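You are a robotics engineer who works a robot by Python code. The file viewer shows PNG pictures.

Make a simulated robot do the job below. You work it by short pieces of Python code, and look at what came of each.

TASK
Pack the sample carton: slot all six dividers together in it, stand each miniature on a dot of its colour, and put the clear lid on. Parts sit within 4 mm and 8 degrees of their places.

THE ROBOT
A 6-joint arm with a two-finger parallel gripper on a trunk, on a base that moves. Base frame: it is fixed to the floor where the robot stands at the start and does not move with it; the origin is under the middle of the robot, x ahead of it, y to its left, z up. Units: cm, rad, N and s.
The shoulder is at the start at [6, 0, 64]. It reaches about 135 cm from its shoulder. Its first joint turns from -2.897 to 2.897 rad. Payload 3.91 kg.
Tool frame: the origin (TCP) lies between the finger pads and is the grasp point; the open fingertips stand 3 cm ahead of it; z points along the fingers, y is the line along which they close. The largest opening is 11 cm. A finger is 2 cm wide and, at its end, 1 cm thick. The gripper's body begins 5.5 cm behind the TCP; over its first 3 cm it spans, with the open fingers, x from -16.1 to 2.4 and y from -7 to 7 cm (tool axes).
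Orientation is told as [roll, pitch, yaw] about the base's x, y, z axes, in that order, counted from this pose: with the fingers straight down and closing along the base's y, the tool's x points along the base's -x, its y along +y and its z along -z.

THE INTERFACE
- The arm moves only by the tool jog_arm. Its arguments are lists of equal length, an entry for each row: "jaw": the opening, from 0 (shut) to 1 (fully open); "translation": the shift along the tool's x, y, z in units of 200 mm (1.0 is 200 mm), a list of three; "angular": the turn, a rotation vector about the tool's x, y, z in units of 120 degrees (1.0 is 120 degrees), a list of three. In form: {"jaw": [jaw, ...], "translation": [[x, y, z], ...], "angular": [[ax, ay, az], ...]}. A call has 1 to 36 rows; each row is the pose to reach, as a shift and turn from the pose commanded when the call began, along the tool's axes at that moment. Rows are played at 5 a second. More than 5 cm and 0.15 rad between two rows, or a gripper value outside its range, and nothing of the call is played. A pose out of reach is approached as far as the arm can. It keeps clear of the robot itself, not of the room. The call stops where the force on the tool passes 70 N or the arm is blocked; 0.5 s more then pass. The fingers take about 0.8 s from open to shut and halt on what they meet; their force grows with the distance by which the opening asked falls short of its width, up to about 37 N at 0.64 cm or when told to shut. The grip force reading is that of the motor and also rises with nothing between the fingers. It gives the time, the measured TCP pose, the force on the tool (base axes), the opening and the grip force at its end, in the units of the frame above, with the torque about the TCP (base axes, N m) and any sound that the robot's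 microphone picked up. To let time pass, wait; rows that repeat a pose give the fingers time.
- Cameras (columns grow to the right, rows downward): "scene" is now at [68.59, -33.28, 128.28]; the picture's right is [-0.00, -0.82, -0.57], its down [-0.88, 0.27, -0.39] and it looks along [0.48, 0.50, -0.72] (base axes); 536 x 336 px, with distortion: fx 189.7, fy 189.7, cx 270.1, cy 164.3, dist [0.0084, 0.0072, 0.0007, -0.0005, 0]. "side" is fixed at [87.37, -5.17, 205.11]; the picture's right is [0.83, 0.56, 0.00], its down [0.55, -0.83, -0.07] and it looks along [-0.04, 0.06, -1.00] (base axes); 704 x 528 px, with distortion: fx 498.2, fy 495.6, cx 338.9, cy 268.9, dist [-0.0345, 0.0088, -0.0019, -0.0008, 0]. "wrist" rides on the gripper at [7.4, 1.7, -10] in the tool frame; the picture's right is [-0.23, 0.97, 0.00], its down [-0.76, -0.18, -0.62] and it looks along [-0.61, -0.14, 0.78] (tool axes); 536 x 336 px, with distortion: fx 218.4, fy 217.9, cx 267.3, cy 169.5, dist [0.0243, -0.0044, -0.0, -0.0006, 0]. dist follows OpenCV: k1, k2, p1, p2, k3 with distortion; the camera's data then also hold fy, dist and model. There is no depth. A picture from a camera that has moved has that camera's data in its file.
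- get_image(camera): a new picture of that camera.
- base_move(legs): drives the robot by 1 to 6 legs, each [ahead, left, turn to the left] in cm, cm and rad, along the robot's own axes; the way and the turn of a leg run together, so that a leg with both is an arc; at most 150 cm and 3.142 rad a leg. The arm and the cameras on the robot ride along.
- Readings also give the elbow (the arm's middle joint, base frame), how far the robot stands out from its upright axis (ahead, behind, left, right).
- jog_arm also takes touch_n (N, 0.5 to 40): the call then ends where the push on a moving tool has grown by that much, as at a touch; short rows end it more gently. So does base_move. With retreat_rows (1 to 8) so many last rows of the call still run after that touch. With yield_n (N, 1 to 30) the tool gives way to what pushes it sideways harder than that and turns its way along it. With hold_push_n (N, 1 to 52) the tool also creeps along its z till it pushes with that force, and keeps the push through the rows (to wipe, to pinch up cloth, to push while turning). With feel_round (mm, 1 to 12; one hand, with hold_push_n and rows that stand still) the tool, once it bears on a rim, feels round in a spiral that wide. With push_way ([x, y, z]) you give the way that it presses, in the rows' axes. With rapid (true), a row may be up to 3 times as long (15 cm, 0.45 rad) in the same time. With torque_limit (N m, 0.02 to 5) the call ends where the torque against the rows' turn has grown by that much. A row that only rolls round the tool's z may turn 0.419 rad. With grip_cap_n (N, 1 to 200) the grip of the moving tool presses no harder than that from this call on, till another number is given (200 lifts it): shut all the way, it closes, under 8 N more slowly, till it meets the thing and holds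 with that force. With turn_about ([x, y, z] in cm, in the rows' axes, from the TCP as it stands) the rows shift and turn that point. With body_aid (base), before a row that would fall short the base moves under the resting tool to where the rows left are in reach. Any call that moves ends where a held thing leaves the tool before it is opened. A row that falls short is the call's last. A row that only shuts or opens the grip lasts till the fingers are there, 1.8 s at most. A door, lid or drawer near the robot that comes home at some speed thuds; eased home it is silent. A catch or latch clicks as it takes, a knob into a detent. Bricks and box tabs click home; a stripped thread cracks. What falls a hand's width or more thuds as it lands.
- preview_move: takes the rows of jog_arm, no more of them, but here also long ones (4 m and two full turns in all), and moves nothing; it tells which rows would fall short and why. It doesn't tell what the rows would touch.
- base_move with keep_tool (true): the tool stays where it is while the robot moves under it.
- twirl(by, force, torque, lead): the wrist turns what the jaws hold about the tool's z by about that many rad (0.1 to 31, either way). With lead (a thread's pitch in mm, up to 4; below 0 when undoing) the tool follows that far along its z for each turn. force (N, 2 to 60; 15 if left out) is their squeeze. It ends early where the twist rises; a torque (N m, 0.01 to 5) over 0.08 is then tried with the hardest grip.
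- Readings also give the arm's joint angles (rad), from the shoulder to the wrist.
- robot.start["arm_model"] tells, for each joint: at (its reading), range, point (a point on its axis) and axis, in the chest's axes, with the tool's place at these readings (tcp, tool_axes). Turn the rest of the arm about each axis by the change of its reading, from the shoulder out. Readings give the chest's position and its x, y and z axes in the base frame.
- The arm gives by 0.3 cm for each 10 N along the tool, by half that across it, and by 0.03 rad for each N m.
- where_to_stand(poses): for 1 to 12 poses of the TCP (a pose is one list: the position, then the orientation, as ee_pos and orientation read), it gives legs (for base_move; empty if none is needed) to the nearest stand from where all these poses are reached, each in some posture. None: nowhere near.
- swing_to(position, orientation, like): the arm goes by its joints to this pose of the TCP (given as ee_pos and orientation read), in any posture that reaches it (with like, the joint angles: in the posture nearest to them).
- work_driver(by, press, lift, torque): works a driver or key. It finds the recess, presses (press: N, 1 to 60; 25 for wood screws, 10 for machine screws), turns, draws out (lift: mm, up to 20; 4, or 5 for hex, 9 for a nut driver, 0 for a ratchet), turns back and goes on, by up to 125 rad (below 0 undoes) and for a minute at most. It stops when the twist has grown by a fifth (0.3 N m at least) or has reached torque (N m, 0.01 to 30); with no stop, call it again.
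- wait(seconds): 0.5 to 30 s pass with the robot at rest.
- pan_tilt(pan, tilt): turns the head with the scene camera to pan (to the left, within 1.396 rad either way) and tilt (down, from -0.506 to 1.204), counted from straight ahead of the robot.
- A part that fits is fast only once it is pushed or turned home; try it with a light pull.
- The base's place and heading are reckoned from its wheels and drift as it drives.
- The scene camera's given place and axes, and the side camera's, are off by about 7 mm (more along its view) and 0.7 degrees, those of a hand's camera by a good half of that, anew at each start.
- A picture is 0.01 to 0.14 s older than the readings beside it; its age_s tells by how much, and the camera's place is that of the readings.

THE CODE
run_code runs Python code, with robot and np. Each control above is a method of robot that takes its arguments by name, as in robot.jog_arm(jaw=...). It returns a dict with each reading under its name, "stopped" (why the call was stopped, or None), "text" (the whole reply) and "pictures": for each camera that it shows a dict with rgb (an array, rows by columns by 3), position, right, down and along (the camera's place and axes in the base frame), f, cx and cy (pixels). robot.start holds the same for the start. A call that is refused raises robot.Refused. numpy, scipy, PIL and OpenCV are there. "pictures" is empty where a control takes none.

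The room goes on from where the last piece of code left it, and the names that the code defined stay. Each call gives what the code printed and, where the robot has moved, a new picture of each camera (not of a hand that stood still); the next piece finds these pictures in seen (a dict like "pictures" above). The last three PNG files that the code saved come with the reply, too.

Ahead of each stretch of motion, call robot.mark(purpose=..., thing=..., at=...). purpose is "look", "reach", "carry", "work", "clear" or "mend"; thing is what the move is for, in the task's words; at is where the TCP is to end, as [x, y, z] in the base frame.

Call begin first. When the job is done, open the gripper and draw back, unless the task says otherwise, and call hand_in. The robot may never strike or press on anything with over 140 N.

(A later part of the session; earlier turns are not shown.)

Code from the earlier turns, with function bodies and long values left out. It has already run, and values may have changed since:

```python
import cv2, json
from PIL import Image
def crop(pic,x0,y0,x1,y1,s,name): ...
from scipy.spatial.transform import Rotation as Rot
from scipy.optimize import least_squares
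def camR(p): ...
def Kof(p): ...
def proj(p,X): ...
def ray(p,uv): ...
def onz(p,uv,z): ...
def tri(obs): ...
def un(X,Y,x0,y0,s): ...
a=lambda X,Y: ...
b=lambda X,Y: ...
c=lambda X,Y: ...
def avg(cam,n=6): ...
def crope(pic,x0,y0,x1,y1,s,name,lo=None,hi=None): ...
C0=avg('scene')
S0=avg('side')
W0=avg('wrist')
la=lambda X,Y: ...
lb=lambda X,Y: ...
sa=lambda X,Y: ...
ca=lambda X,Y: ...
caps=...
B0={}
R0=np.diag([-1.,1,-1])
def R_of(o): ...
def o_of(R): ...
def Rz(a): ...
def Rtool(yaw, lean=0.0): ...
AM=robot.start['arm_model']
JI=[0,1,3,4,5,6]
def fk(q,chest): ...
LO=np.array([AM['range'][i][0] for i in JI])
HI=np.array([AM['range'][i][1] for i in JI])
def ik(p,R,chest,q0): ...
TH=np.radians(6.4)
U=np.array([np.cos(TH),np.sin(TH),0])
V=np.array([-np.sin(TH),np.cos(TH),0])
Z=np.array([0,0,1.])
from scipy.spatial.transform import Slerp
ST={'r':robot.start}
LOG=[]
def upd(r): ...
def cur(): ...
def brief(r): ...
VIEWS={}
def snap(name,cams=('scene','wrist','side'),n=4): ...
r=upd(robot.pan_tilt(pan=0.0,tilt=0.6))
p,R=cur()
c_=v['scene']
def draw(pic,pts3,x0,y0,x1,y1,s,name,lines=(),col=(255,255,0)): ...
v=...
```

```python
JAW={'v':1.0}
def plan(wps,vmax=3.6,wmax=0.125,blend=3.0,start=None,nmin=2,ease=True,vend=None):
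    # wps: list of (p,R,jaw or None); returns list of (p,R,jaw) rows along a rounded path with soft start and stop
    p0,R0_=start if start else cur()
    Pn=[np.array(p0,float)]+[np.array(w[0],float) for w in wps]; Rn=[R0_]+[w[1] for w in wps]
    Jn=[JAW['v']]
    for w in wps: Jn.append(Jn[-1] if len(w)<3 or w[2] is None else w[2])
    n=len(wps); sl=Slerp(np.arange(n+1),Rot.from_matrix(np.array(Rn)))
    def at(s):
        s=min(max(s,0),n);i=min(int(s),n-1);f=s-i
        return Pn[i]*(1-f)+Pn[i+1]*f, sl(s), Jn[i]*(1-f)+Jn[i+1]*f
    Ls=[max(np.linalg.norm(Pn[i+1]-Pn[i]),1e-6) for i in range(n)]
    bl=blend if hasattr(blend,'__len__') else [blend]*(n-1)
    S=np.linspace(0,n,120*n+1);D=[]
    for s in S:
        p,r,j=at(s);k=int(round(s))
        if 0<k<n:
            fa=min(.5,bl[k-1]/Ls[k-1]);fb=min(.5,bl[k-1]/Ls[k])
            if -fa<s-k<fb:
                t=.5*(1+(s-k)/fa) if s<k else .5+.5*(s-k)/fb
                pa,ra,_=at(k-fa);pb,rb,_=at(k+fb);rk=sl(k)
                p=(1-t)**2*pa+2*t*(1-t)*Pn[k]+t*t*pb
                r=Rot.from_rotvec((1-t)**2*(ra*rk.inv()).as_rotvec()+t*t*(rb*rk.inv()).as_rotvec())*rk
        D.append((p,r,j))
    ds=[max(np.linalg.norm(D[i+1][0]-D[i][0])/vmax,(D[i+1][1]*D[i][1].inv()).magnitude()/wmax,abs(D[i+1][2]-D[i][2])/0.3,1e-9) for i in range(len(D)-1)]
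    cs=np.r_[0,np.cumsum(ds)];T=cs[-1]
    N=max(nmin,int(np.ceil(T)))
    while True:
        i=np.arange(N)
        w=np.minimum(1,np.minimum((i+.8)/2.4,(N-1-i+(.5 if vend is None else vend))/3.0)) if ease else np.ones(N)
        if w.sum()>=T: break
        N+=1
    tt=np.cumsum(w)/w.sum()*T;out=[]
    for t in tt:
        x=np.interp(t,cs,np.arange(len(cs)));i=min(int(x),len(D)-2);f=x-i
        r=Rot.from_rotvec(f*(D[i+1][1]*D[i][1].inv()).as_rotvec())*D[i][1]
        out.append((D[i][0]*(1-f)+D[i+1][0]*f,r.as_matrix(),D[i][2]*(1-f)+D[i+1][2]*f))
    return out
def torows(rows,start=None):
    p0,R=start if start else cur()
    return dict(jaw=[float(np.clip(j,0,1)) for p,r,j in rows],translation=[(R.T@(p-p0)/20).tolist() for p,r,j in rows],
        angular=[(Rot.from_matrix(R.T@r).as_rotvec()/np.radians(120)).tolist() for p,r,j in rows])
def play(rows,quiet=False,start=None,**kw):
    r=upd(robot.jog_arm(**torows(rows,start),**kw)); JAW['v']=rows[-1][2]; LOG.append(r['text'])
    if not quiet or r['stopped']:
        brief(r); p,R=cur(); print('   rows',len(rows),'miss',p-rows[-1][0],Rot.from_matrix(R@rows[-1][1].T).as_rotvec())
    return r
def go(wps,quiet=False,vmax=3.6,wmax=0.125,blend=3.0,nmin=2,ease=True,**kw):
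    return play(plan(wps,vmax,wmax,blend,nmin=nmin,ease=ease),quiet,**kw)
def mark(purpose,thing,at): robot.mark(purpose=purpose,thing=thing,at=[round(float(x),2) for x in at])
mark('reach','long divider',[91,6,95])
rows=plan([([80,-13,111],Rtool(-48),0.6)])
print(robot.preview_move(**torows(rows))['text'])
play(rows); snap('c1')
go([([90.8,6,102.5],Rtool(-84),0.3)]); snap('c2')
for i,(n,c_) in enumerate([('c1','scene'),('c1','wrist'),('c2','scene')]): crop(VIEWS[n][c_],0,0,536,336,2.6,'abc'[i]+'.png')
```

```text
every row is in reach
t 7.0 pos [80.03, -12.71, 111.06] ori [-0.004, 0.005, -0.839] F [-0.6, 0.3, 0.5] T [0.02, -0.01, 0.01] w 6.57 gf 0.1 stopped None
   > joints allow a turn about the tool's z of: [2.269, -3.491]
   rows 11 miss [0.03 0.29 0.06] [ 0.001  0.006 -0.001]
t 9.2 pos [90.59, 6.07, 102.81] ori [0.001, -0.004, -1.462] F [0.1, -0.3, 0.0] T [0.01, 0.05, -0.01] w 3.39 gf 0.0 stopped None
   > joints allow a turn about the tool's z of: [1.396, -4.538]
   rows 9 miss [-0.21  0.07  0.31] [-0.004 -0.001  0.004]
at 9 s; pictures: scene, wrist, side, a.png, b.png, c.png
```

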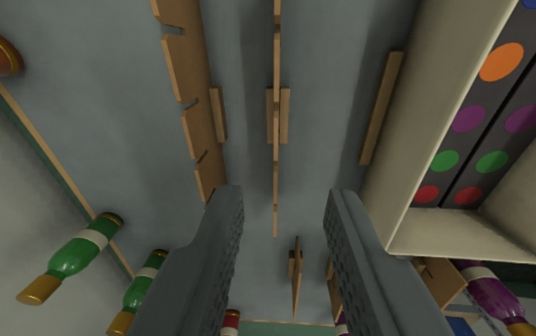

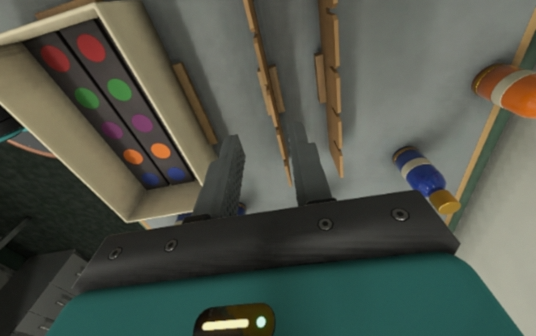

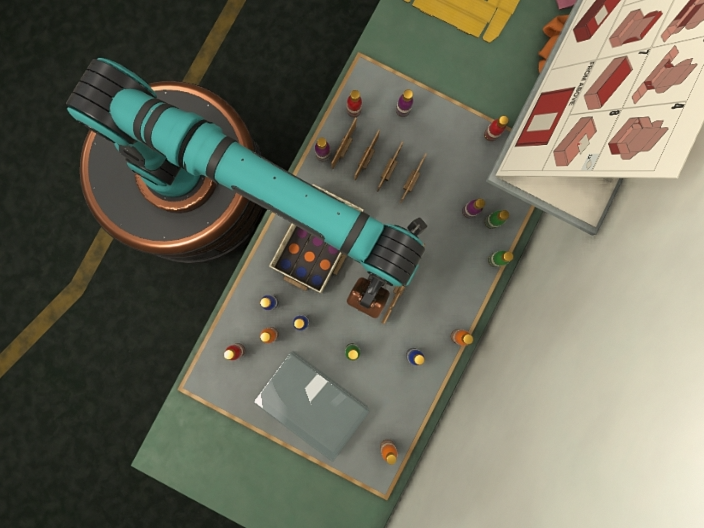

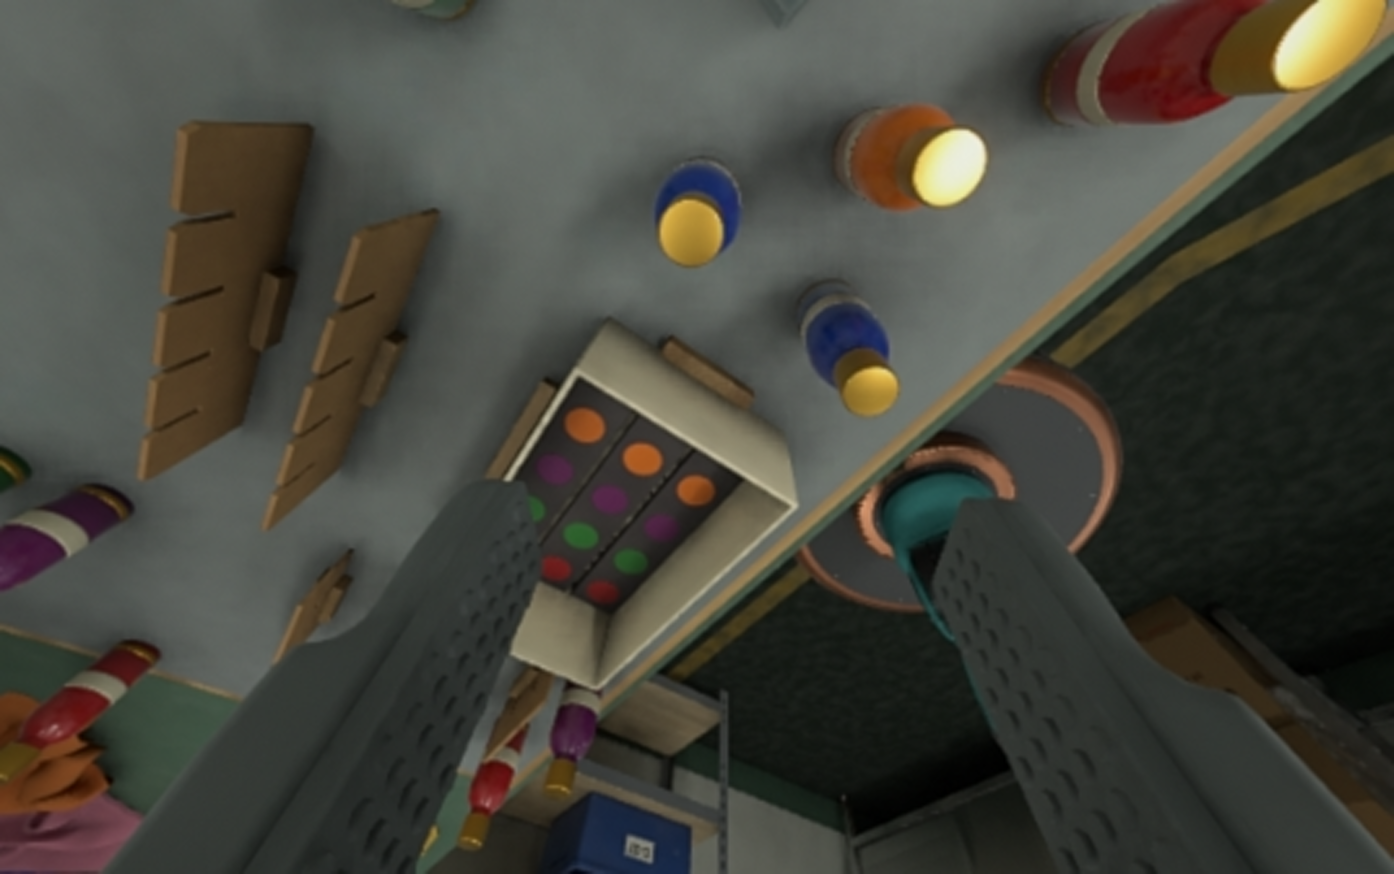

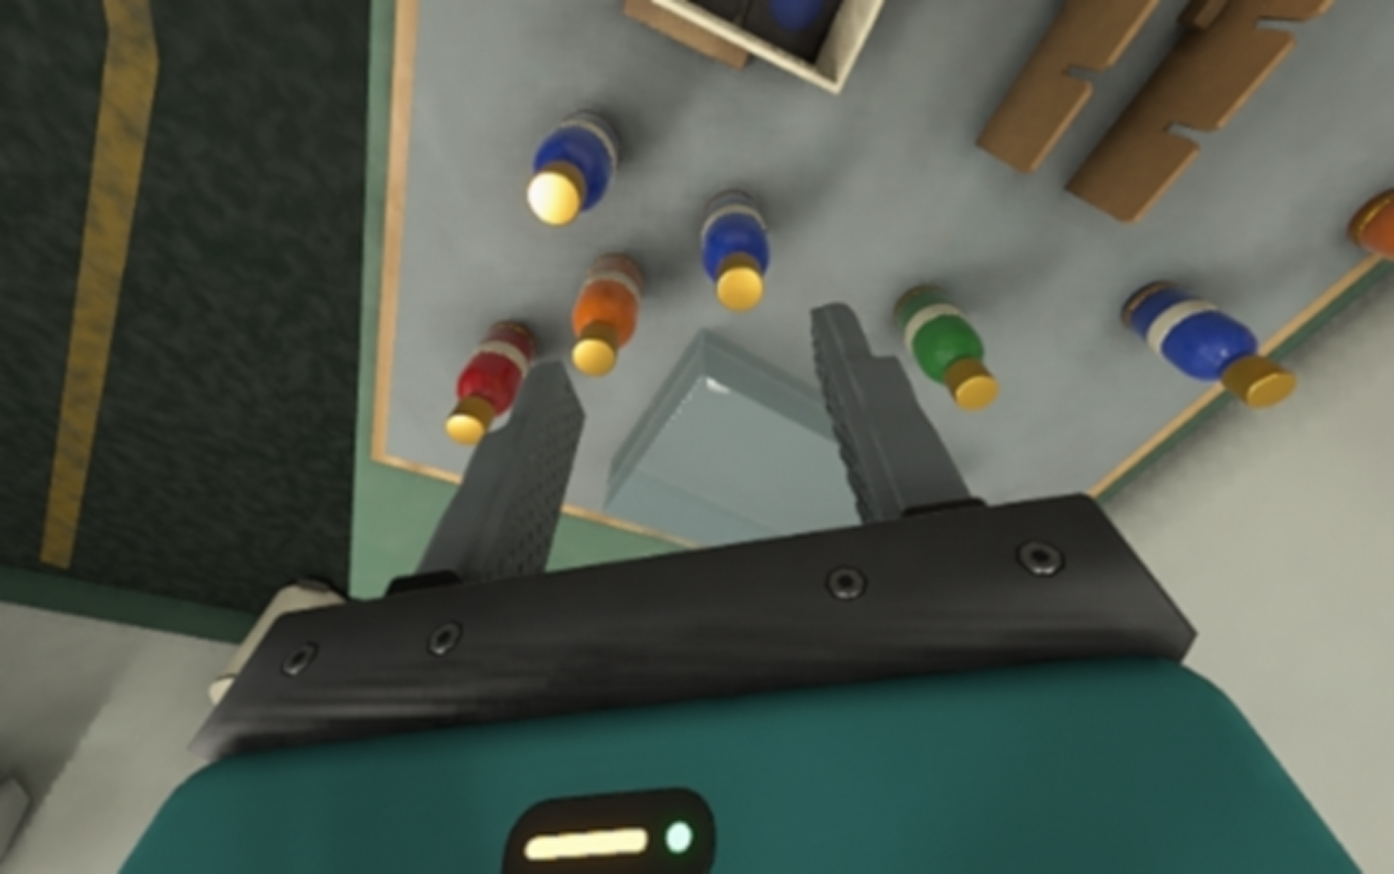

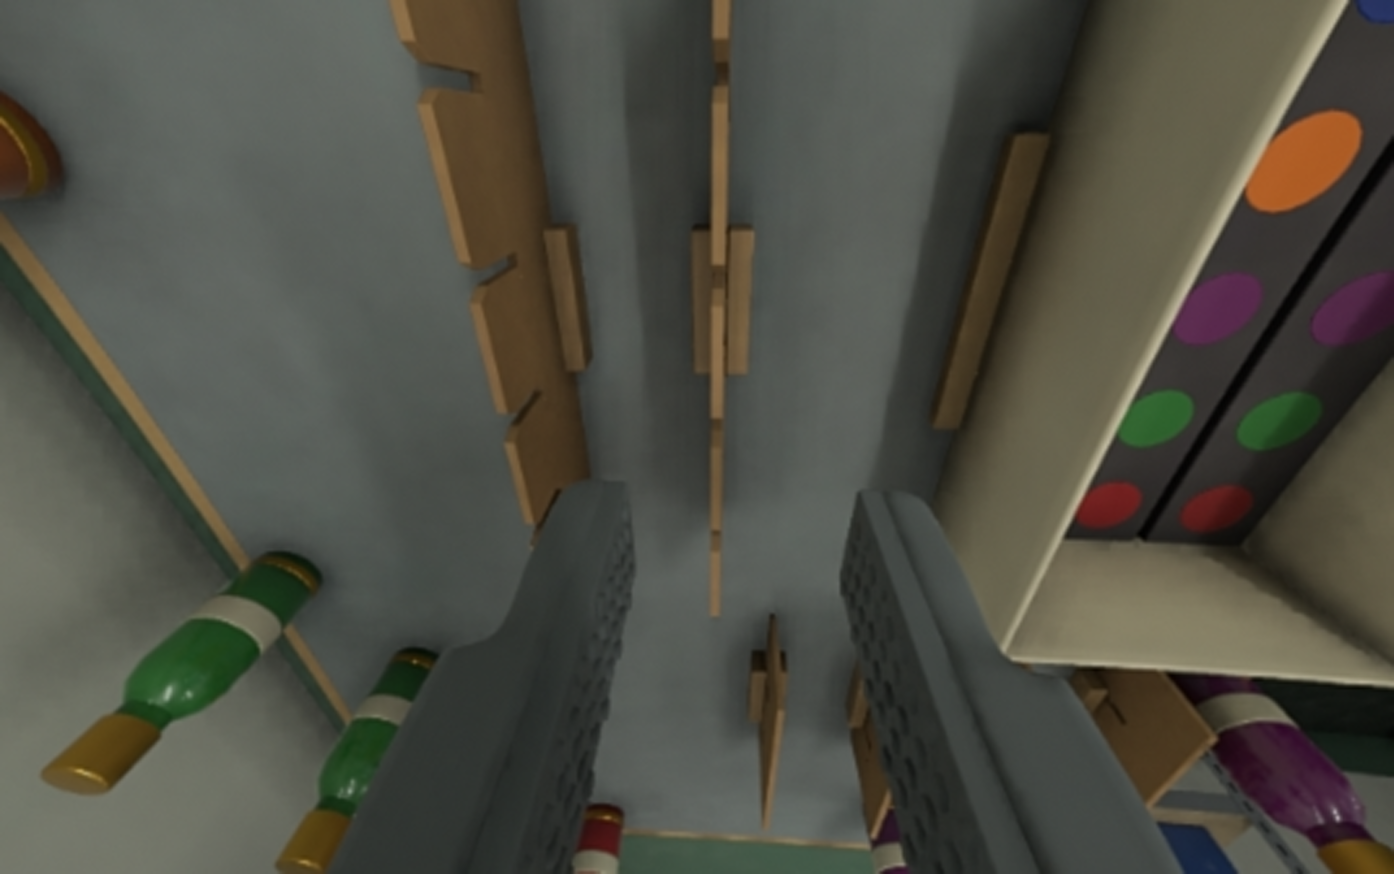

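```python
for n in ('b1','c1','c2'):
    v=VIEWS[n]
    for c_ in ('scene','wrist'):
        print(n,c_,v['R'].T@(v[c_]['position']-v['p']),v['R'].T@v[c_]['along'],v['R'].T@v[c_]['right'])
def grid(pic,x0,y0,x1,y1,s,name,step=10,gain=1.0,extra=None):
    im=np.clip(pic['rgb'][y0:y1,x0:x1].astype(float)*gain,0,255).astype(np.uint8)
    c=cv2.resize(im,None,fx=s,fy=s,interpolation=cv2.INTER_CUBIC)
    for x in range((x0+step-1)//step*step,x1,step):
        X=int((x-x0+.5)*s); cv2.line(c,(X,0),(X,8),(255,255,255),1); cv2.putText(c,str(x),(X-12,20),0,.4,(255,255,255),1)
    for y in range((y0+step-1)//step*step,y1,step):
        Y=int((y-y0+.5)*s); cv2.line(c,(0,Y),(8,Y),(255,255,255),1); cv2.putText(c,str(y),(10,Y+4),0,.4,(255,255,255),1)
    Image.fromarray(c).save(name)
grid(VIEWS['c2']['wrist'],0,0,260,230,5,'a.png',gain=1.3)
grid(VIEWS['c2']['wrist'],200,0,400,230,6,'b.png',gain=1.5)
grid(VIEWS['c1']['scene'],40,30,320,280,5,'c.png',gain=1.5)
```

```text
b1 scene [-5.567  0.538 -3.385] [0.516 0.03  0.856] [-0.001 -0.999  0.035]
b1 wrist [  7.368   1.738 -10.151] [-0.606 -0.141  0.783] [-0.227  0.974 -0.   ]
c1 scene [-5.499  0.261 -3.369] [0.514 0.028 0.857] [-0.001 -0.999  0.034]
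c1 wrist [ 7.433  1.632 -9.93 ] [-0.608 -0.142  0.781] [-0.227  0.974 -0.   ]
c2 scene [-5.546  0.194 -3.208] [0.516 0.031 0.856] [ 0.001 -0.999  0.036]
c2 wrist [ 7.307  1.456 -9.748] [-0.607 -0.141  0.782] [-0.227  0.974 -0.001]
at 9 s; pictures: a.png, b.png, c.png
```

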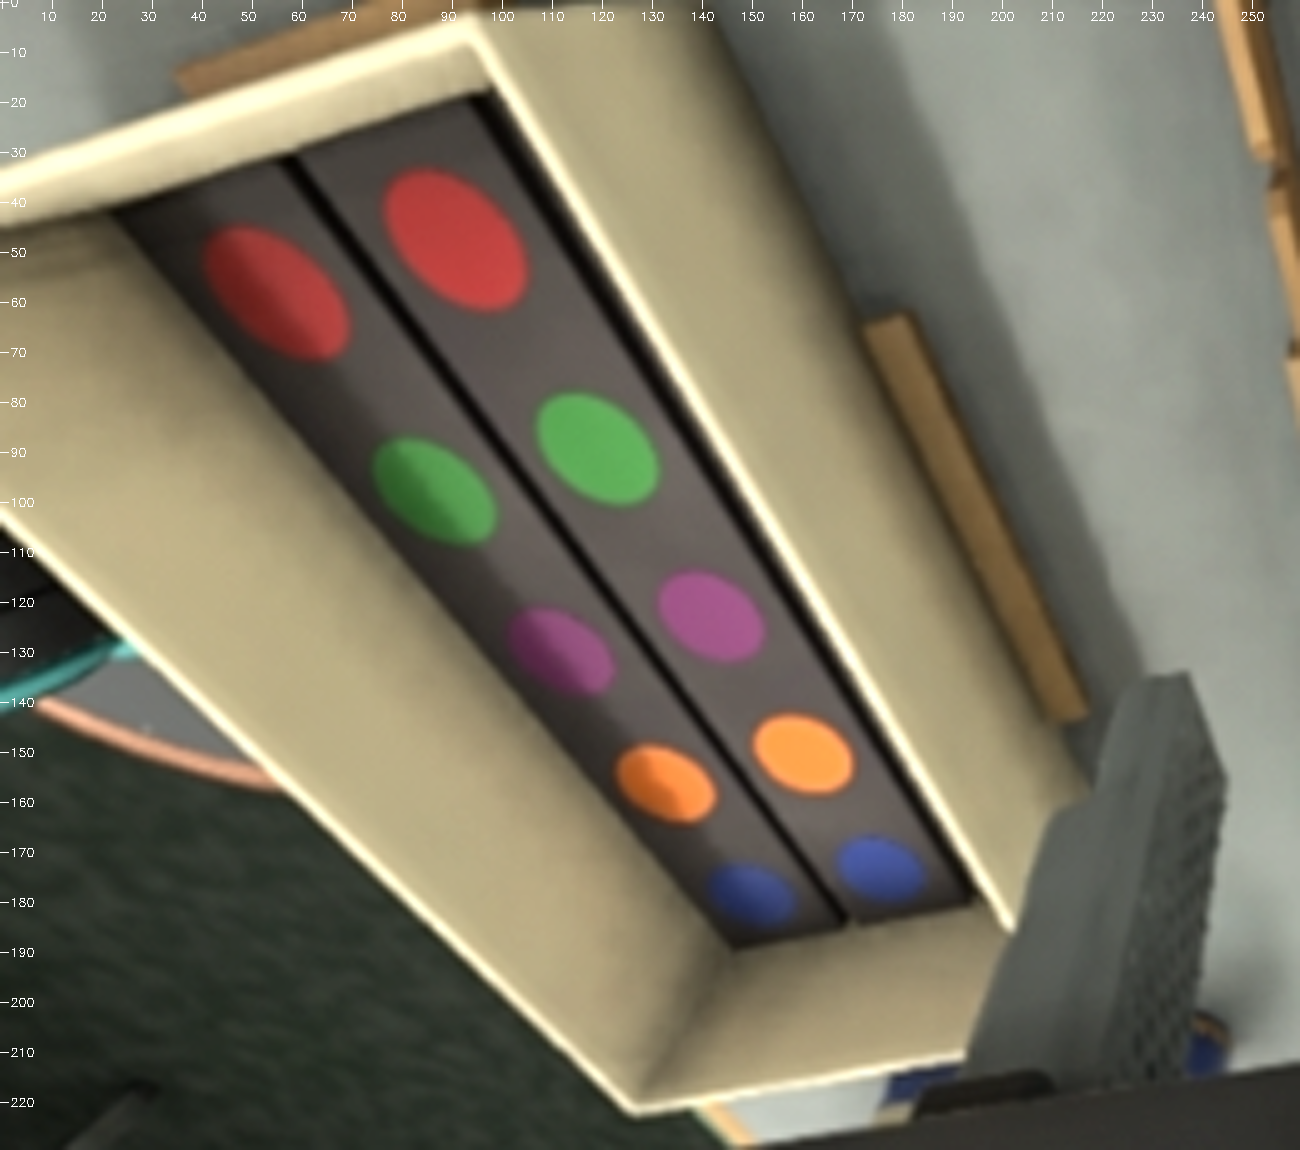

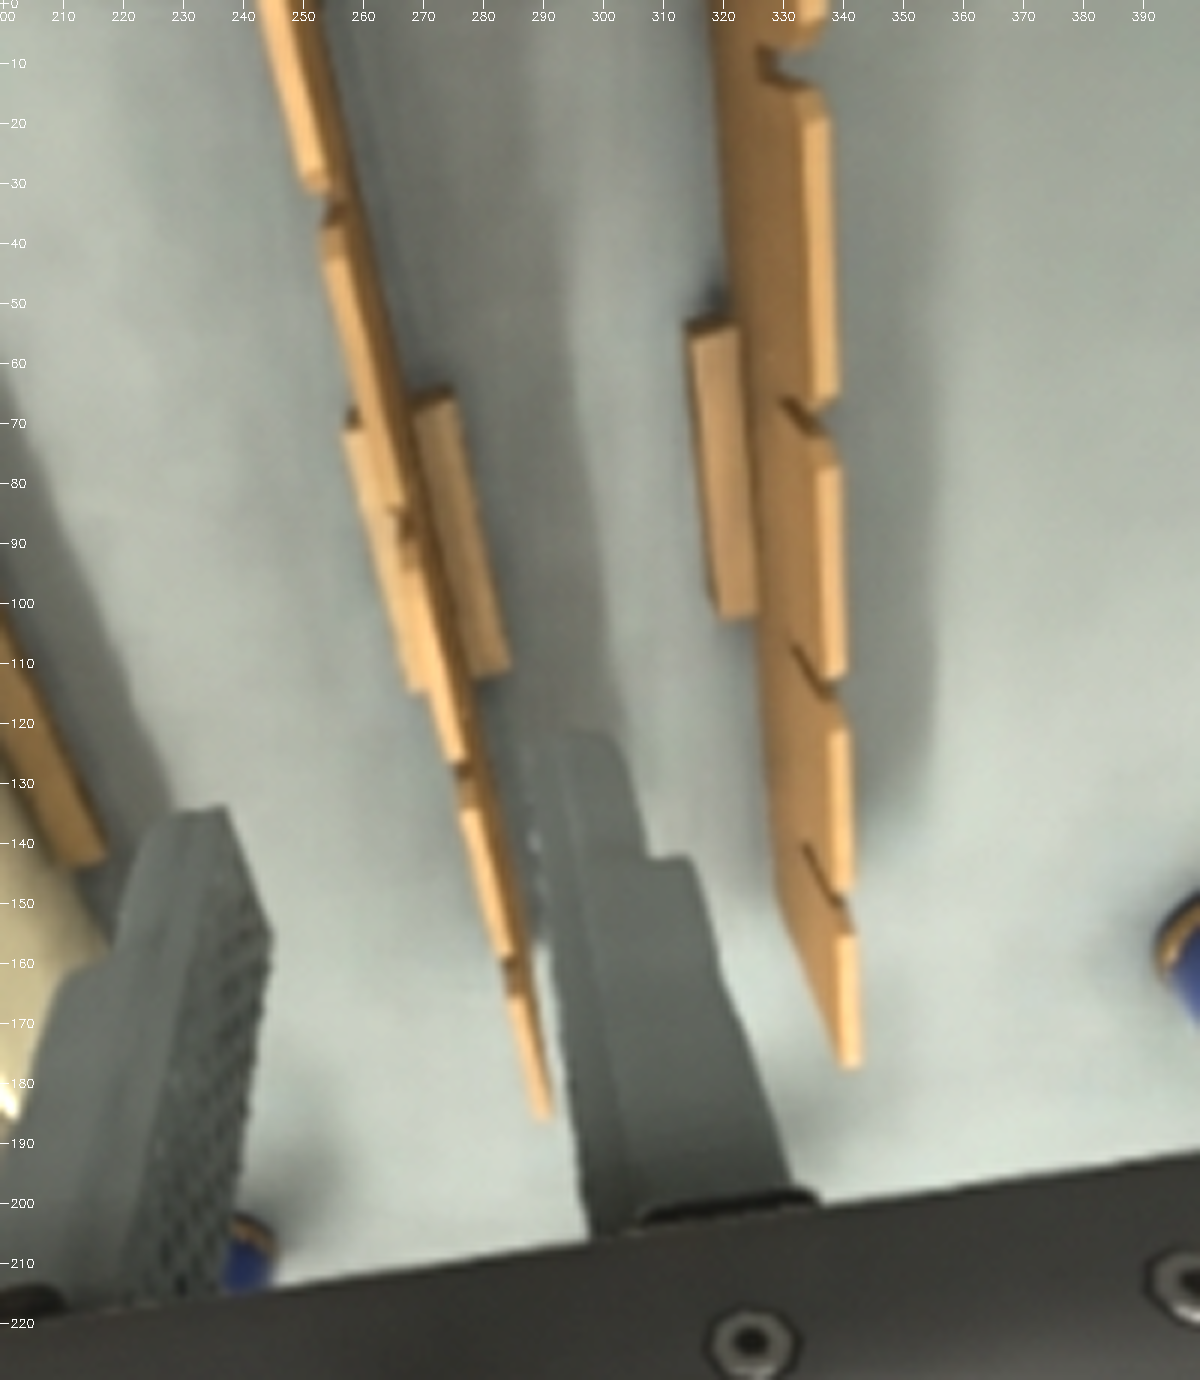

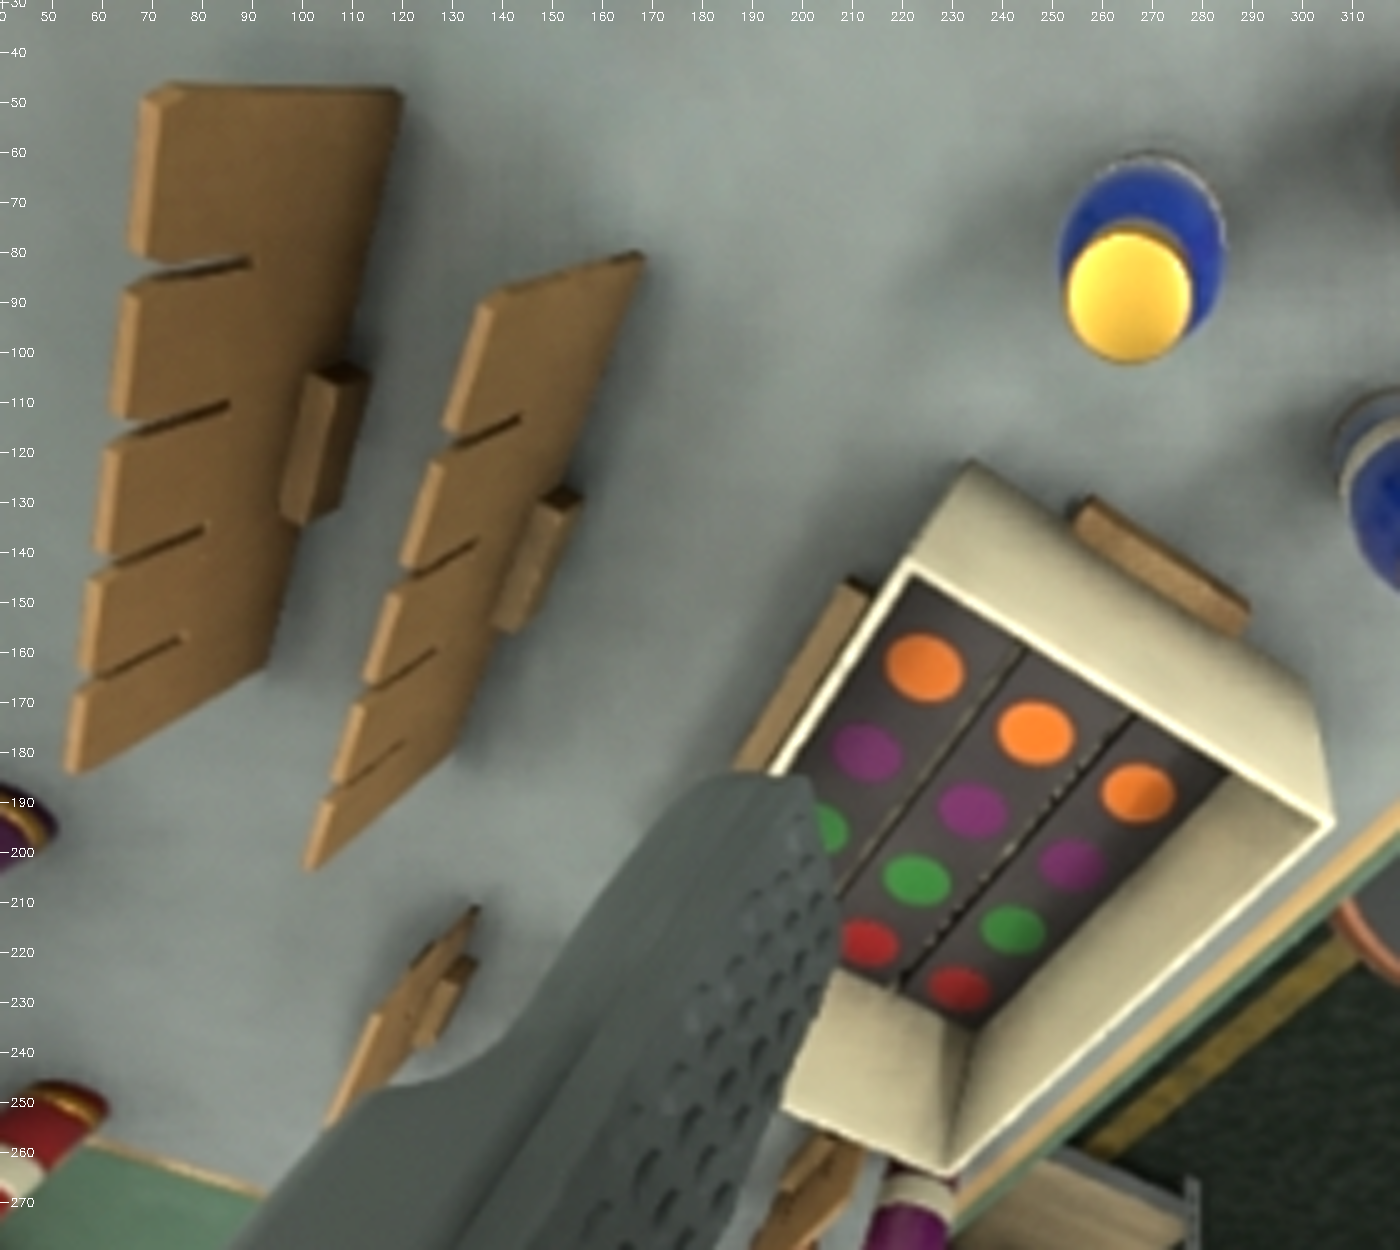

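```python
for i in range(3):
    for c_ in ('scene','wrist'):
        q=robot.get_image(camera=c_)['pictures'][c_]; print(c_,q['position'],q['along'],q['age_s'])
print(VIEWS['c2']['scene']['position'],VIEWS['c2']['wrist']['position'],VIEWS['c2']['p'])
print('seen',seen['scene']['position'],seen['wrist']['position'])
print(ST['r']['pictures'].keys(),[ (k,v['position']) for k,v in ST['r']['pictures'].items()])
print(ST['r']['text'])
r=upd(robot.wait(seconds=0.5)); print(r['text'])
for c_ in ('scene','wrist'):
    q=robot.get_image(camera=c_)['pictures'][c_]; p,R=cur(); print(c_,q['position'],q['along'],R.T@(q['position']-p))
q=np.array(r['joint angles'])[JI]; a_,b_,_=fk(q,np.zeros(3)); A=np.array(r['chest axes']).T; print(A@a_+r['chest position'])
```

```text
scene [ 91.38   0.59 106.04] [-0.024  0.513 -0.858] 0.048
wrist [ 91.23  13.53 112.53] [-0.073 -0.622 -0.78 ] 0.024
scene [ 91.38   0.59 106.04] [-0.024  0.513 -0.858] 0.048
wrist [ 91.23  13.53 112.53] [-0.073 -0.622 -0.78 ] 0.024
scene [ 91.38   0.59 106.04] [-0.024  0.513 -0.858] 0.048
wrist [ 91.23  13.53 112.53] [-0.073 -0.622 -0.78 ] 0.024
[ 91.38   0.59 106.04] [ 91.23  13.53 112.53] [ 90.59   6.07 102.81]
seen [ 91.38   0.59 106.04] [ 91.23  13.53 112.53]
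dict_keys([]) []
t: 9.2
ee_pos: [90.59, 6.07, 102.81]
orientation: [0.001, -0.004, -1.462]
force: [0.1, -0.3, 0.0]
ft_torque: [0.01, 0.05, -0.01]
gripper_width: 3.39
grasp_force: 0.0
joint angles: [-0.087, 0.183, 0.0, 1.433, -0.003, 1.518, 1.552]
elbow: [35.18, 1.34, 121.41]
joints allow a turn about the tool's z of: [1.396, -4.538]
robot x, y, heading: [13.79, 0.25, 0.002]
stands out: [82.3, 30.5, 30.5, 30.5]
chest position: [20.15, -0.05, 63.79]
chest axes: [[1.0, 0.0014, -0.0041], [-0.0014, 1.0, -0.0003], [0.0041, 0.0003, 1.0]]
head pan, tilt: [0.035, 0.541]
t: 9.7
ee_pos: [90.59, 6.08, 102.8]
orientation: [0.003, -0.004, -1.462]
force: [-0.3, 0.6, 0.1]
mean force: [-0.02, 0.47, -0.01]
ft_torque: [0.0, -0.01, -0.01]
gripper_width: 3.39
grasp_force: 0.1
joint angles: [-0.087, 0.183, 0.0, 1.433, -0.003, 1.517, 1.55]
elbow: [35.18, 1.34, 121.41]
robot x, y, heading: [13.79, 0.26, 0.002]
stands out: [82.3, 30.5, 30.5, 30.5]
chest position: [20.14, -0.05, 63.79]
chest axes: [[1.0, 0.0015, -0.0039], [-0.0015, 1.0, -0.0003], [0.0039, 0.0003, 1.0]]
head pan, tilt: [0.035, 0.541]
scene [ 91.38   0.61 106.02] [-0.024  0.513 -0.858] [-5.536  0.201 -3.197]
wrist [ 91.2   13.54 112.52] [-0.071 -0.622 -0.78 ] [ 7.311  1.446 -9.745]
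[ 90.116   6.259 102.861]
at 10 s; pictures: scene, wrist, side
```

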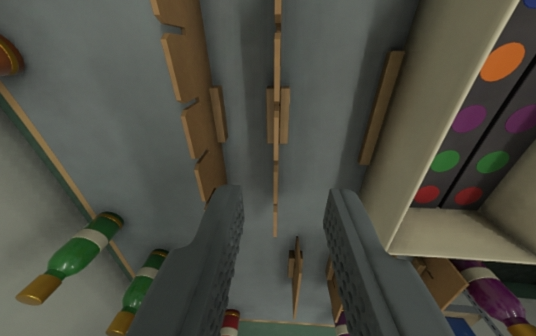

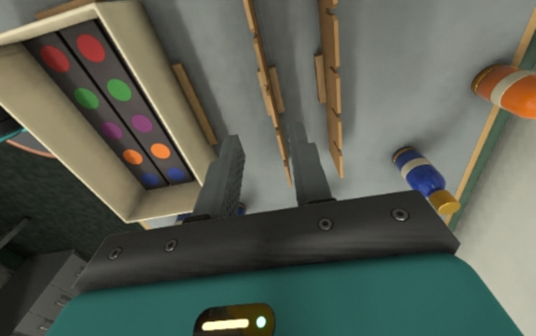

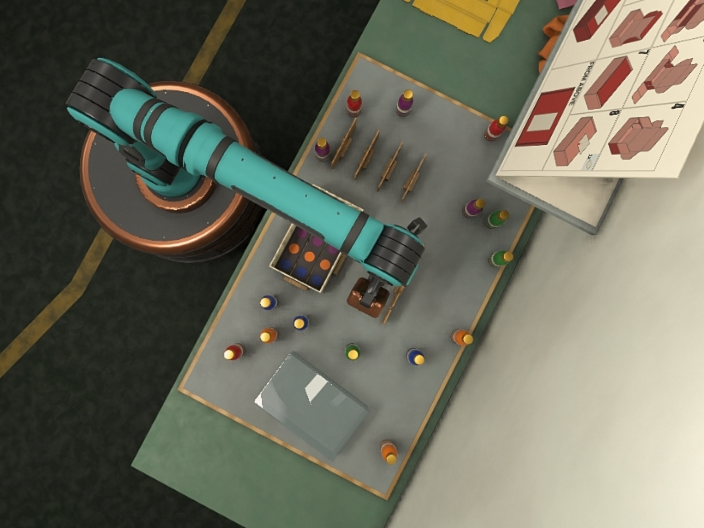

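```python
from scipy.ndimage import map_coordinates
def mk(base,pos,Rc):
    d={k:base[k] for k in ('f','fy','cx','cy','dist','rgb') if k in base}; d.update(position=np.array(pos),right=Rc[0],down=Rc[1],along=Rc[2]); return d
def camR(p): 
    R=np.array([p['right'],p['down'],p['along']],float)
    if abs(R@R.T-np.eye(3)).max()<1e-9: return R
    u,s,vt=np.linalg.svd(R); return u@vt
rv=lambda x:Rot.from_rotvec(x).as_matrix()
def headkey(v): return tuple(np.round(v['head'],1))
def nominal(views):
    N={}
    for n,v in views.items():
        for c_ in ('scene','wrist'):
            if c_ in v:
                k=c_ if c_=='wrist' else headkey(v)
                N.setdefault(k,[]).append((v['R'].T@(v[c_]['position']-v['p']),camR(v[c_])@v['R']))
    return {k:(np.mean([a for a,b in l],0),Rot.from_matrix([b for a,b in l]).mean().as_matrix()) for k,l in N.items()}
NOM=nominal(VIEWS); print(NOM)
def fused(v):
    ps=[v['p']];Rs=[v['R']]
    for c_ in ('scene','wrist'):
        k=c_ if c_=='wrist' else headkey(v)
        if c_ in v and k in NOM:
            ps.append(v[c_]['position']-v['R']@NOM[k][0]);Rs.append(camR(v[c_]).T@NOM[k][1])
    return np.mean(ps,0),Rot.from_matrix(Rs).mean().as_matrix()
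z26=lambda X,Y:un(X,Y,0,0,2.6)
# dots: (i,j): i=-1 near..1 far ; j=2 red .. -2 blue
DO=[]
def addd(n,c_,f,d):
    for k,u in d.items(): DO.append((n,c_,k,np.array(f(*u))))
addd('c2','wrist',lambda X,Y:un(X,Y,0,0,5),{(-1,2):(277,293),(0,2):(455,240),(-1,1):(434,491),(0,1):(598,449),(-1,0):(561,651),(0,0):(711,617),(-1,-1):(666,784),(0,-1):(803,754),(-1,-2):(751,894),(0,-2):(881,869)})
addd('c2','scene',z26,{(0,-1):(1303,161),(0,0):(1216,308),(0,1):(1156,418),(-1,1):(1278,421),(-1,2):(1217,508)})
addd('c1','scene',lambda X,Y:un(X,Y,40,30,5),{(1,-1):(924,667),(0,-1):(1036,733),(-1,-1):(1138,793),(1,0):(867,753),(0,0):(972,809),(-1,0):(1073,864),(0,1):(917,880),(-1,1):(1013,930),(-1,2):(959,988)})
addd('b1','scene',z26,{(0,0):(38,62),(-1,1):(36,149),(-1,0):(97,144)})
addd('start','wrist',z26,{(0,-1):(1207,317),(0,0):(1267,301),(0,1):(1330,285),(1,-1):(1198,360),(1,0):(1254,346),(1,1):(1314,329)})
addd('start','scene',lambda X,Y:un(X,Y,120,130,6),{(-1,2):(579,778),(0,2):(585,683),(1,2):(590,593),(0,-1):(786,633),(1,-1):(783,537),(0,1):(648,668),(1,1):(650,575),(0,0):(714,650),(1,0):(713,557),(-1,1):(644,765)})
addd('start','side',lambda X,Y:un(X,Y,230,60,5),{(-1,2):(441,712),(0,2):(519,751),(1,2):(596,791),(-1,1):(401,789),(0,1):(479,828),(1,1):(556,868),(-1,0):(361,865),(0,0):(438,905),(1,0):(516,945),(-1,-1):(320,942),(0,-1):(397,982),(1,-1):(475,1023),(-1,-2):(280,1020),(0,-2):(357,1060),(1,-2):(434,1100)})
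PO=[]
def addp(n,c_,f,d):
    for k,u in d.items(): PO.append((n,c_,k,np.array(f(*u))))
addp('start','side',sa,{k:u for k,(u,v) in caps.items()}); addp('start','scene',ca,{k:v for k,(u,v) in caps.items() if k not in('R2',)})
addp('start','wrist',z26,{'R1':(882,427),'B1':(1077,394)})
addp('b1','scene',z26,{'R1':(523,89),'B1':(229,81)})
addp('c1','scene',z26,{'B2':(691,233),'B1':(869,390),'O1':(950,167)})
addp('c1','wrist',z26,{'B1':(553,199),'B2':(739,289),'O1':(594,357),'R1':(466,428),'G1':(975,391),'B3':(1270,388)})
addp('c2','scene',z26,{'G2':(76,780)})
FO=[]  # fingertip pad corners (sx,sy)
def addf(n,c_,d):
    for k,u in d.items(): FO.append((n,c_,k,np.array(z26(*u))))
addf('c2','scene',{(-1,1):(625,483),(1,1):(635,567),(-1,-1):(859,491),(1,-1):(840,578)})
addf('c1','scene',{(-1,1):(525,483),(-1,-1):(961,500),(1,-1):(930,583)})
addf('b1','scene',{(-1,1):(383,479),(1,1):(416,565),(-1,-1):(1109,506),(1,-1):(1061,594)})
addf('start','wrist',{(1,1):(899,290),(-1,1):(899,353),(1,-1):(487,375),(-1,-1):(514,430)})
addf('c1','wrist',{(1,-1):(562,363),(-1,-1):(584,413),(1,1):(811,309)})
FO+= [('c2','wrist',(1,-1),np.array([237.1,133.9])),('c2','wrist',(-1,-1),np.array([244.9,155.4]))]
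VIEWS['start']['w']=11.01
class Par:
    def __init__(s): s.ix={};s.x=[];s.m=[];s.sd=[]
    def add(s,k,v,sd,mean=None):
        v=np.atleast_1d(np.array(v,float)); s.ix[k]=slice(len(s.x),len(s.x)+len(v)); s.x=list(s.x)+list(v)
        s.m=list(s.m)+list(v if mean is None else np.atleast_1d(mean)); s.sd=list(s.sd)+list(np.broadcast_to(sd,v.shape))
    def d(s,x=None):
        x=np.array(s.x if x is None else x); return {k:x[i] for k,i in s.ix.items()}
    def solve(s,f,**kw):
        m=np.array(s.m);sd=np.array(s.sd)
        r=least_squares(lambda x:np.r_[f(s.d(x)),(x-m)/sd],np.array(s.x),x_scale=np.minimum(sd,1),**kw); s.x=r.x
        try: s.cov=np.sqrt(np.diag(np.linalg.inv(r.jac.T@r.jac)))
        except Exception: s.cov=np.zeros(len(r.x))
        return s.d(),r
FU={n:fused(v) for n,v in VIEWS.items()}
def toolpose(d,n):
    p,R=FU[n]; e=d['v'+n]; p=p+e[:3];R=rv(e[3:])@R
    if n=='start': Q=Rz(d['base'][2]); p=Q@p+[d['base'][0],d['base'][1],0];R=Q@R
    return p,R
def handcam(d,k):
    e=d['wrist' if k=='wrist' else 'head']; p0,Rc=NOM[k]
    return p0+Rc.T@e[:3],rv(e[3:])@Rc
def camof(d,n,c_,tool=False):
    v=VIEWS[n]
    if c_=='side':
        e=d['side']; return mk(v[c_],S0['position']+e[:3],rv(e[3:])@camR(S0))
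    pc,Rc=handcam(d,c_ if c_=='wrist' else headkey(v))
    if tool: return mk(v[c_],pc,Rc)
    p,R=toolpose(d,n); return mk(v[c_],p+R@pc,Rc@R.T)
def dotc(d,k):
    x,y,z,th=d['carton']; return np.array([x,y,z])+Rz(th)@[k[0]*d['pitch'][0],k[1]*d['pitch'][1],0]
PA=Par(); PA.add('wrist',np.zeros(6),[.3]*3+[.006]*3); PA.add('head',np.zeros(6),[.5,.5,.7]+[.01]*3); PA.add('side',np.zeros(6),[1,1,1.2]+[.012]*3); PA.add('base',np.zeros(3),[.4,.4,.006])
for n in ('start','b1','c1','c2'): PA.add('v'+n,np.zeros(6),[.08]*3+[.0015]*3)
PA.add('carton',[75,4.4,88.7,TH],[5,5,5,1]); PA.add('pitch',[4.1,4.1],1); PA.add('capz',97.2,3); PA.add('tip',[.9,0,3.0],[.3,.2,.08])
for k in caps: PA.add(k,B0[k][:2],5)
def res1(d):
    C={};out=[]
    def cam(n,c_,t=False):
        if (n,c_,t) not in C: C[n,c_,t]=camof(d,n,c_,t)
        return C[n,c_,t]
    for n,c_,k,u in DO: out.append((proj(cam(n,c_),dotc(d,k))[0]-u)/.4)
    for n,c_,k,u in PO: out.append((proj(cam(n,c_),np.r_[d[k],d['capz']])[0]-u)/.6)
    for n,c_,k,u in FO: out.append((proj(cam(n,c_,True),[k[0]*d['tip'][0],k[1]*(VIEWS[n]['w']/2+d['tip'][1]),d['tip'][2]])[0]-u)/1.0)
    return np.concatenate(out)
D,rr=PA.solve(res1,loss='soft_l1',max_nfev=30)
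for k,v in D.items(): print(k,v,PA.cov[PA.ix[k]])
e=res1(D).reshape(-1,2)
for o,x in zip(DO+PO+FO,e):
    if np.abs(x).max()>1.8: print(o[:3],x)
print(np.sqrt((e**2).mean()))
```

```text
{(np.float64(0.6), np.float64(-0.5)): (array([-15.393,   4.345,  -6.905]), array([[-0.001, -0.822,  0.569],
       [ 0.88 ,  0.27 ,  0.391],
       [-0.476,  0.501,  0.723]])), 'wrist': (array([ 7.356,  1.627, -9.979]), array([[-0.226,  0.974, -0.   ],
       [-0.762, -0.177, -0.623],
       [-0.607, -0.141,  0.782]])), (np.float64(0.0), np.float64(0.5)): (array([-5.537,  0.331, -3.32 ]), array([[-0.   , -0.999,  0.035],
       [ 0.857, -0.018, -0.515],
       [ 0.515,  0.03 ,  0.856]]))}
wrist [ 0.234 -0.172 -0.889  0.01  -0.     0.005] [0.039 0.1   0.076 0.003 0.002 0.002]
head [ 0.063 -0.259  0.075  0.007  0.01   0.014] [0.025 0.07  0.088 0.002 0.002 0.002]
side [-0.691  0.146 -0.317  0.011 -0.003  0.01 ] [0.662 0.704 0.377 0.006 0.006 0.002]
base [ 0.077 -0.254  0.   ] [0.156 0.212 0.002]
vstart [ 0.003 -0.009 -0.024 -0.    -0.     0.   ] [0.079 0.08  0.074 0.001 0.001 0.001]
vb1 [ 0.046 -0.026  0.018  0.    -0.    -0.   ] [0.083 0.077 0.076 0.001 0.002 0.001]
vc1 [-0.056 -0.029 -0.007  0.     0.001 -0.   ] [0.066 0.07  0.06  0.001 0.002 0.001]
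vc2 [ 0.006  0.101  0.013  0.     0.001 -0.   ] [0.07  0.108 0.062 0.001 0.002 0.001]
carton [75.172  3.71  89.206  0.12 ] [0.081 0.109 0.147 0.002]
pitch [4.073 4.094] [0.021 0.016]
capz [97.586] [0.128]
tip [0.929 0.086 2.906] [0.019 0.024 0.107]
R1 [ 74.302 -27.815] [0.082 0.088]
O1 [ 78.511 -20.309] [0.08  0.083]
B1 [ 74.316 -14.253] [0.077 0.081]
B2 [ 82.841 -13.869] [0.076 0.084]
G1 [ 96.141 -12.804] [0.118 0.105]
B3 [108.48   -5.685] [0.16  0.111]
O2 [114.703   3.727] [0.191 0.191]
O3 [115.37  -26.701] [0.208 0.156]
G2 [112.111  23.681] [0.173 0.22 ]
G3 [106.361  30.752] [0.187 0.254]
P1 [100.544  29.95 ] [0.176 0.249]
R2 [94.694 48.468] [0.198 0.318]
P2 [74.018 41.45 ] [0.17  0.271]
R3 [64.335 34.646] [0.172 0.251]
P3 [64.393 21.584] [0.15  0.217]
('start', 'scene', 'B3') [-2.138  0.543]
('b1', 'scene', (-1, -1)) [ 2.098 -0.383]
('b1', 'scene', (1, -1)) [ 1.823 -1.499]
0.5597096872580227
at 10 s; pictures: none, as the robot has not moved
```

```python
def divframe(x):  # x,y,ztop,yaw(of normal),lean,pitch -> origin at top middle; axes: n (normal), s (along), up
    return np.array(x[:3]),Rz(x[3])@rv([0,x[4],0])@rv([x[5],0,0])
def divpt(x,n,s,h):
    o,R=divframe(x); return o+R@np.array([n,s,-h])
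c5=lambda X,Y:un(X,Y,40,30,5); w6=lambda X,Y:un(X,Y,200,0,6)
# observations: view, cam, divider, kind, index, face(n sign), pixel
LO_=[('c1','scene','L1','slot',-1.5,-1,c5(521,417)),('c1','scene','L1','slot',-.5,-1,c5(478,543)),('c1','scene','L1','slot',.5,-1,c5(437,652)),('c1','scene','L1','slot',1.5,-1,c5(405,742)),
('c1','scene','L1','bot',-1,-1,c5(645,258)),('c1','scene','L1','bot',1,-1,c5(452,756)),('c1','scene','L1','top',1,0,c5(310,869)),('c1','scene','L1','top',-1,0,c5(486,303)),
('c1','scene','L2','slot',-1.5,-1,c5(251,263)),('c1','scene','L2','slot',-.5,-1,c5(230,405)),('c1','scene','L2','slot',.5,-1,c5(206,531)),('c1','scene','L2','slot',1.5,-1,c5(182,640)),
('c1','scene','L2','bot',-1,-1,c5(402,96)),('c1','scene','L2','bot',1,-1,c5(268,665)),('c1','scene','L2','top',1,0,c5(72,774)),('c1','scene','L2','top',-1,0,c5(151,98)),
('c2','wrist','L1','top',-1,0,w6(544,1120)),('c2','wrist','L2','top',-1,0,w6(852,1068)),('c2','wrist','L2','bot',-1,-1,w6(777,903)),
('c2','wrist','L2','slot',-1.5,-1,w6(804,845)),('c2','wrist','L2','slot',-.5,-1,w6(792,645)),('c2','wrist','L2','slot',.5,-1,w6(780,400)),
('c2','scene','L1','top',1,0,z26(715,616)),('c2','scene','L2','slot',.5,-1,z26(539,393)),('c2','scene','L2','slot',-.5,-1,z26(517,260)),('c2','scene','L2','slot',-1.5,-1,z26(483,82)),
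('c2','scene','L1','mouth',-1.5,0,z26(721,63)),('c2','scene','L1','mouth',-.5,0,z26(718,284)),('c2','wrist','L1','mouth',1.5,0,w6(324,217)),
('c1','wrist','L1','bot',-1,-1,z26(976,141)),('c1','wrist','L2','bot',-1,-1,z26(1065,187)),('c1','wrist','L1','top',-1,0,z26(1032,170)),('c1','wrist','L2','top',-1,0,z26(1133,220)),
('start','side','L1','top',-1,0,un(648,1253,230,60,5)),('start','side','L1','top',1,0,un(852,862,230,60,5)),('start','side','L2','top',-1,0,un(766,1315,230,60,5)),('start','side','L2','top',1,0,un(971,920,230,60,5))]
LO_=[o for o in LO_ if o[3]!='mouth']
PA.add('L1',[91,5.5,94.2,.12,0,0],[3,3,3,.3,.05,.002]);PA.add('L2',[97,6.2,94.2,.12,0,0],[3,3,3,.3,.05,.002]);PA.add('dim',[10.1,6,3,.2],[1,1,1,.1])
def lpt(d,x,kind,i,f):
    hl,H,sd,ch=d['dim']
    if kind=='slot': return divpt(x,f*.15,i*d['pitch'][1],sd)
    if kind=='bot': return divpt(x,f*.15,i*hl,H)
    if kind=='top': return divpt(x,f*.15,i*(hl-ch),0)
def res2(d):
    out=[res1(d)];C={}
    for n,c_,k,kind,i,f,u in LO_:
        if (n,c_) not in C: C[n,c_]=camof(d,n,c_)
        out.append((proj(C[n,c_],lpt(d,d[k],kind,i,f))[0]-u)/.7)
    out.append([(d['L1'][2]-d['L2'][2])/.02])
    return np.concatenate(out)
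D,rr=PA.solve(res2,loss='soft_l1',max_nfev=30)
for k in ('wrist','head','carton','pitch','capz','tip','L1','L2','dim','vc2'): print(k,D[k],PA.cov[PA.ix[k]])
e=res2(D)[len(res1(D)):-1].reshape(-1,2)*.7
for o,x in zip(LO_,e): print(o[:5],x)
def outline(x,hl,H,slots,sd,up=True,sw=.2,ch=.2,t=.15):
    pts=[]
    top=[(-hl,ch),(-hl+ch,0)]
    for s in slots: top+=[(s-sw-ch,0),(s-sw,ch),(s-sw,sd),(s+sw,sd),(s+sw,ch),(s+sw+ch,0)]
    top+=[(hl-ch,0),(hl,ch),(hl,H),(-hl,H)]
    if not up: top=[(s,H-h) for s,h in top]
    L=[]
    for n in (-t,t):
        Q=[divpt(x,n,s,h) for s,h in top]; L+=[(Q[i],Q[(i+1)%len(Q)]) for i in range(len(Q))]
    return L
SL=np.array([-1.5,-.5,.5,1.5])
Ls=sum([outline(D[k],*D['dim'][:2],SL*D['pitch'][1],D['dim'][2]) for k in('L1','L2')],[])
draw(camof(D,'c2','scene'),[],130,0,330,250,5,'a.png',Ls); draw(camof(D,'c2','wrist'),[],220,0,370,200,6,'b.png',Ls); draw(camof(D,'c1','scene'),[],40,30,190,220,7,'c.png',Ls)
p,R=toolpose(D,'c2'); print(p,o_of(R)); o,Q=divframe(D['L1']); print('L1 in tool',R.T@(o-p),R.T@Q)
```

```text
wrist [ 0.208 -0.211 -0.868  0.012 -0.001  0.006] [0.037 0.103 0.073 0.003 0.001 0.002]
head [ 0.058 -0.253  0.023  0.007  0.01   0.015] [0.023 0.071 0.079 0.002 0.002 0.001]
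carton [75.199  3.708 89.26   0.121] [0.079 0.113 0.146 0.002]
pitch [4.07  4.088] [0.022 0.017]
capz [97.635] [0.126]
tip [0.932 0.092 2.888] [0.019 0.023 0.109]
L1 [91.016  5.667 94.158  0.123  0.005  0.   ] [0.079 0.123 0.138 0.003 0.012 0.002]
L2 [96.941  6.388 94.159  0.122  0.     0.   ] [0.094 0.123 0.138 0.004 0.012 0.002]
dim [10.026  6.012  2.488  0.163] [0.061 0.092 0.058 0.048]
vc2 [-0.002  0.129  0.002  0.001  0.001 -0.001] [0.069 0.113 0.061 0.002 0.002 0.001]
('c1', 'scene', 'L1', 'slot', -1.5) [-0.344  0.28 ]
('c1', 'scene', 'L1', 'slot', -0.5) [-0.37  -0.247]
('c1', 'scene', 'L1', 'slot', 0.5) [ 0.295 -0.702]
('c1', 'scene', 'L1', 'slot', 1.5) [ 0.045 -0.03 ]
('c1', 'scene', 'L1', 'bot', -1) [0.065 0.112]
('c1', 'scene', 'L1', 'bot', 1) [ 0.142 -0.155]
('c1', 'scene', 'L1', 'top', 1) [-0.24   0.175]
('c1', 'scene', 'L1', 'top', -1) [0.166 0.136]
('c1', 'scene', 'L2', 'slot', -1.5) [-0.122 -0.271]
('c1', 'scene', 'L2', 'slot', -0.5) [-0.965  0.4  ]
('c1', 'scene', 'L2', 'slot', 0.5) [-0.638  0.017]
('c1', 'scene', 'L2', 'slot', 1.5) [ 0.167 -0.301]
('c1', 'scene', 'L2', 'bot', -1) [-0.08  0.33]
('c1', 'scene', 'L2', 'bot', 1) [-0.266  0.557]
('c1', 'scene', 'L2', 'top', 1) [ 0.265 -0.116]
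('c1', 'scene', 'L2', 'top', -1) [0.281 0.18 ]
('c2', 'wrist', 'L1', 'top', -1) [0.064 0.125]
('c2', 'wrist', 'L2', 'top', -1) [-0.58   0.203]
('c2', 'wrist', 'L2', 'bot', -1) [-0.483 -0.132]
('c2', 'wrist', 'L2', 'slot', -1.5) [-0.443 -0.445]
('c2', 'wrist', 'L2', 'slot', -0.5) [-0.329 -0.228]
('c2', 'wrist', 'L2', 'slot', 0.5) [-0.621 -1.123]
('c2', 'scene', 'L1', 'top', 1) [0.103 0.175]
('c2', 'scene', 'L2', 'slot', 0.5) [ 0.767 -1.942]
('c2', 'scene', 'L2', 'slot', -0.5) [-0.619 -0.467]
('c2', 'scene', 'L2', 'slot', -1.5) [-1.307 -0.047]
('c1', 'wrist', 'L1', 'bot', -1) [-0.211  0.341]
('c1', 'wrist', 'L2', 'bot', -1) [-0.222  0.005]
('c1', 'wrist', 'L1', 'top', -1) [-0.085 -0.034]
('c1', 'wrist', 'L2', 'top', -1) [0.21  0.468]
('start', 'side', 'L1', 'top', -1) [ 0.497 -0.336]
('start', 'side', 'L1', 'top', 1) [-0.08 -0.32]
('start', 'side', 'L2', 'top', -1) [ 0.784 -0.411]
('start', 'side', 'L2', 'top', 1) [-0.096  0.277]
[ 90.488   6.168 102.698] [ 0.    -0.003 -1.463]
L1 in tool [-0.527  0.468  8.542] [[ 0.016  1.    -0.003]
 [ 1.    -0.016  0.005]
 [ 0.005 -0.003 -1.   ]]
at 10 s; pictures: a.png, b.png, c.png
```

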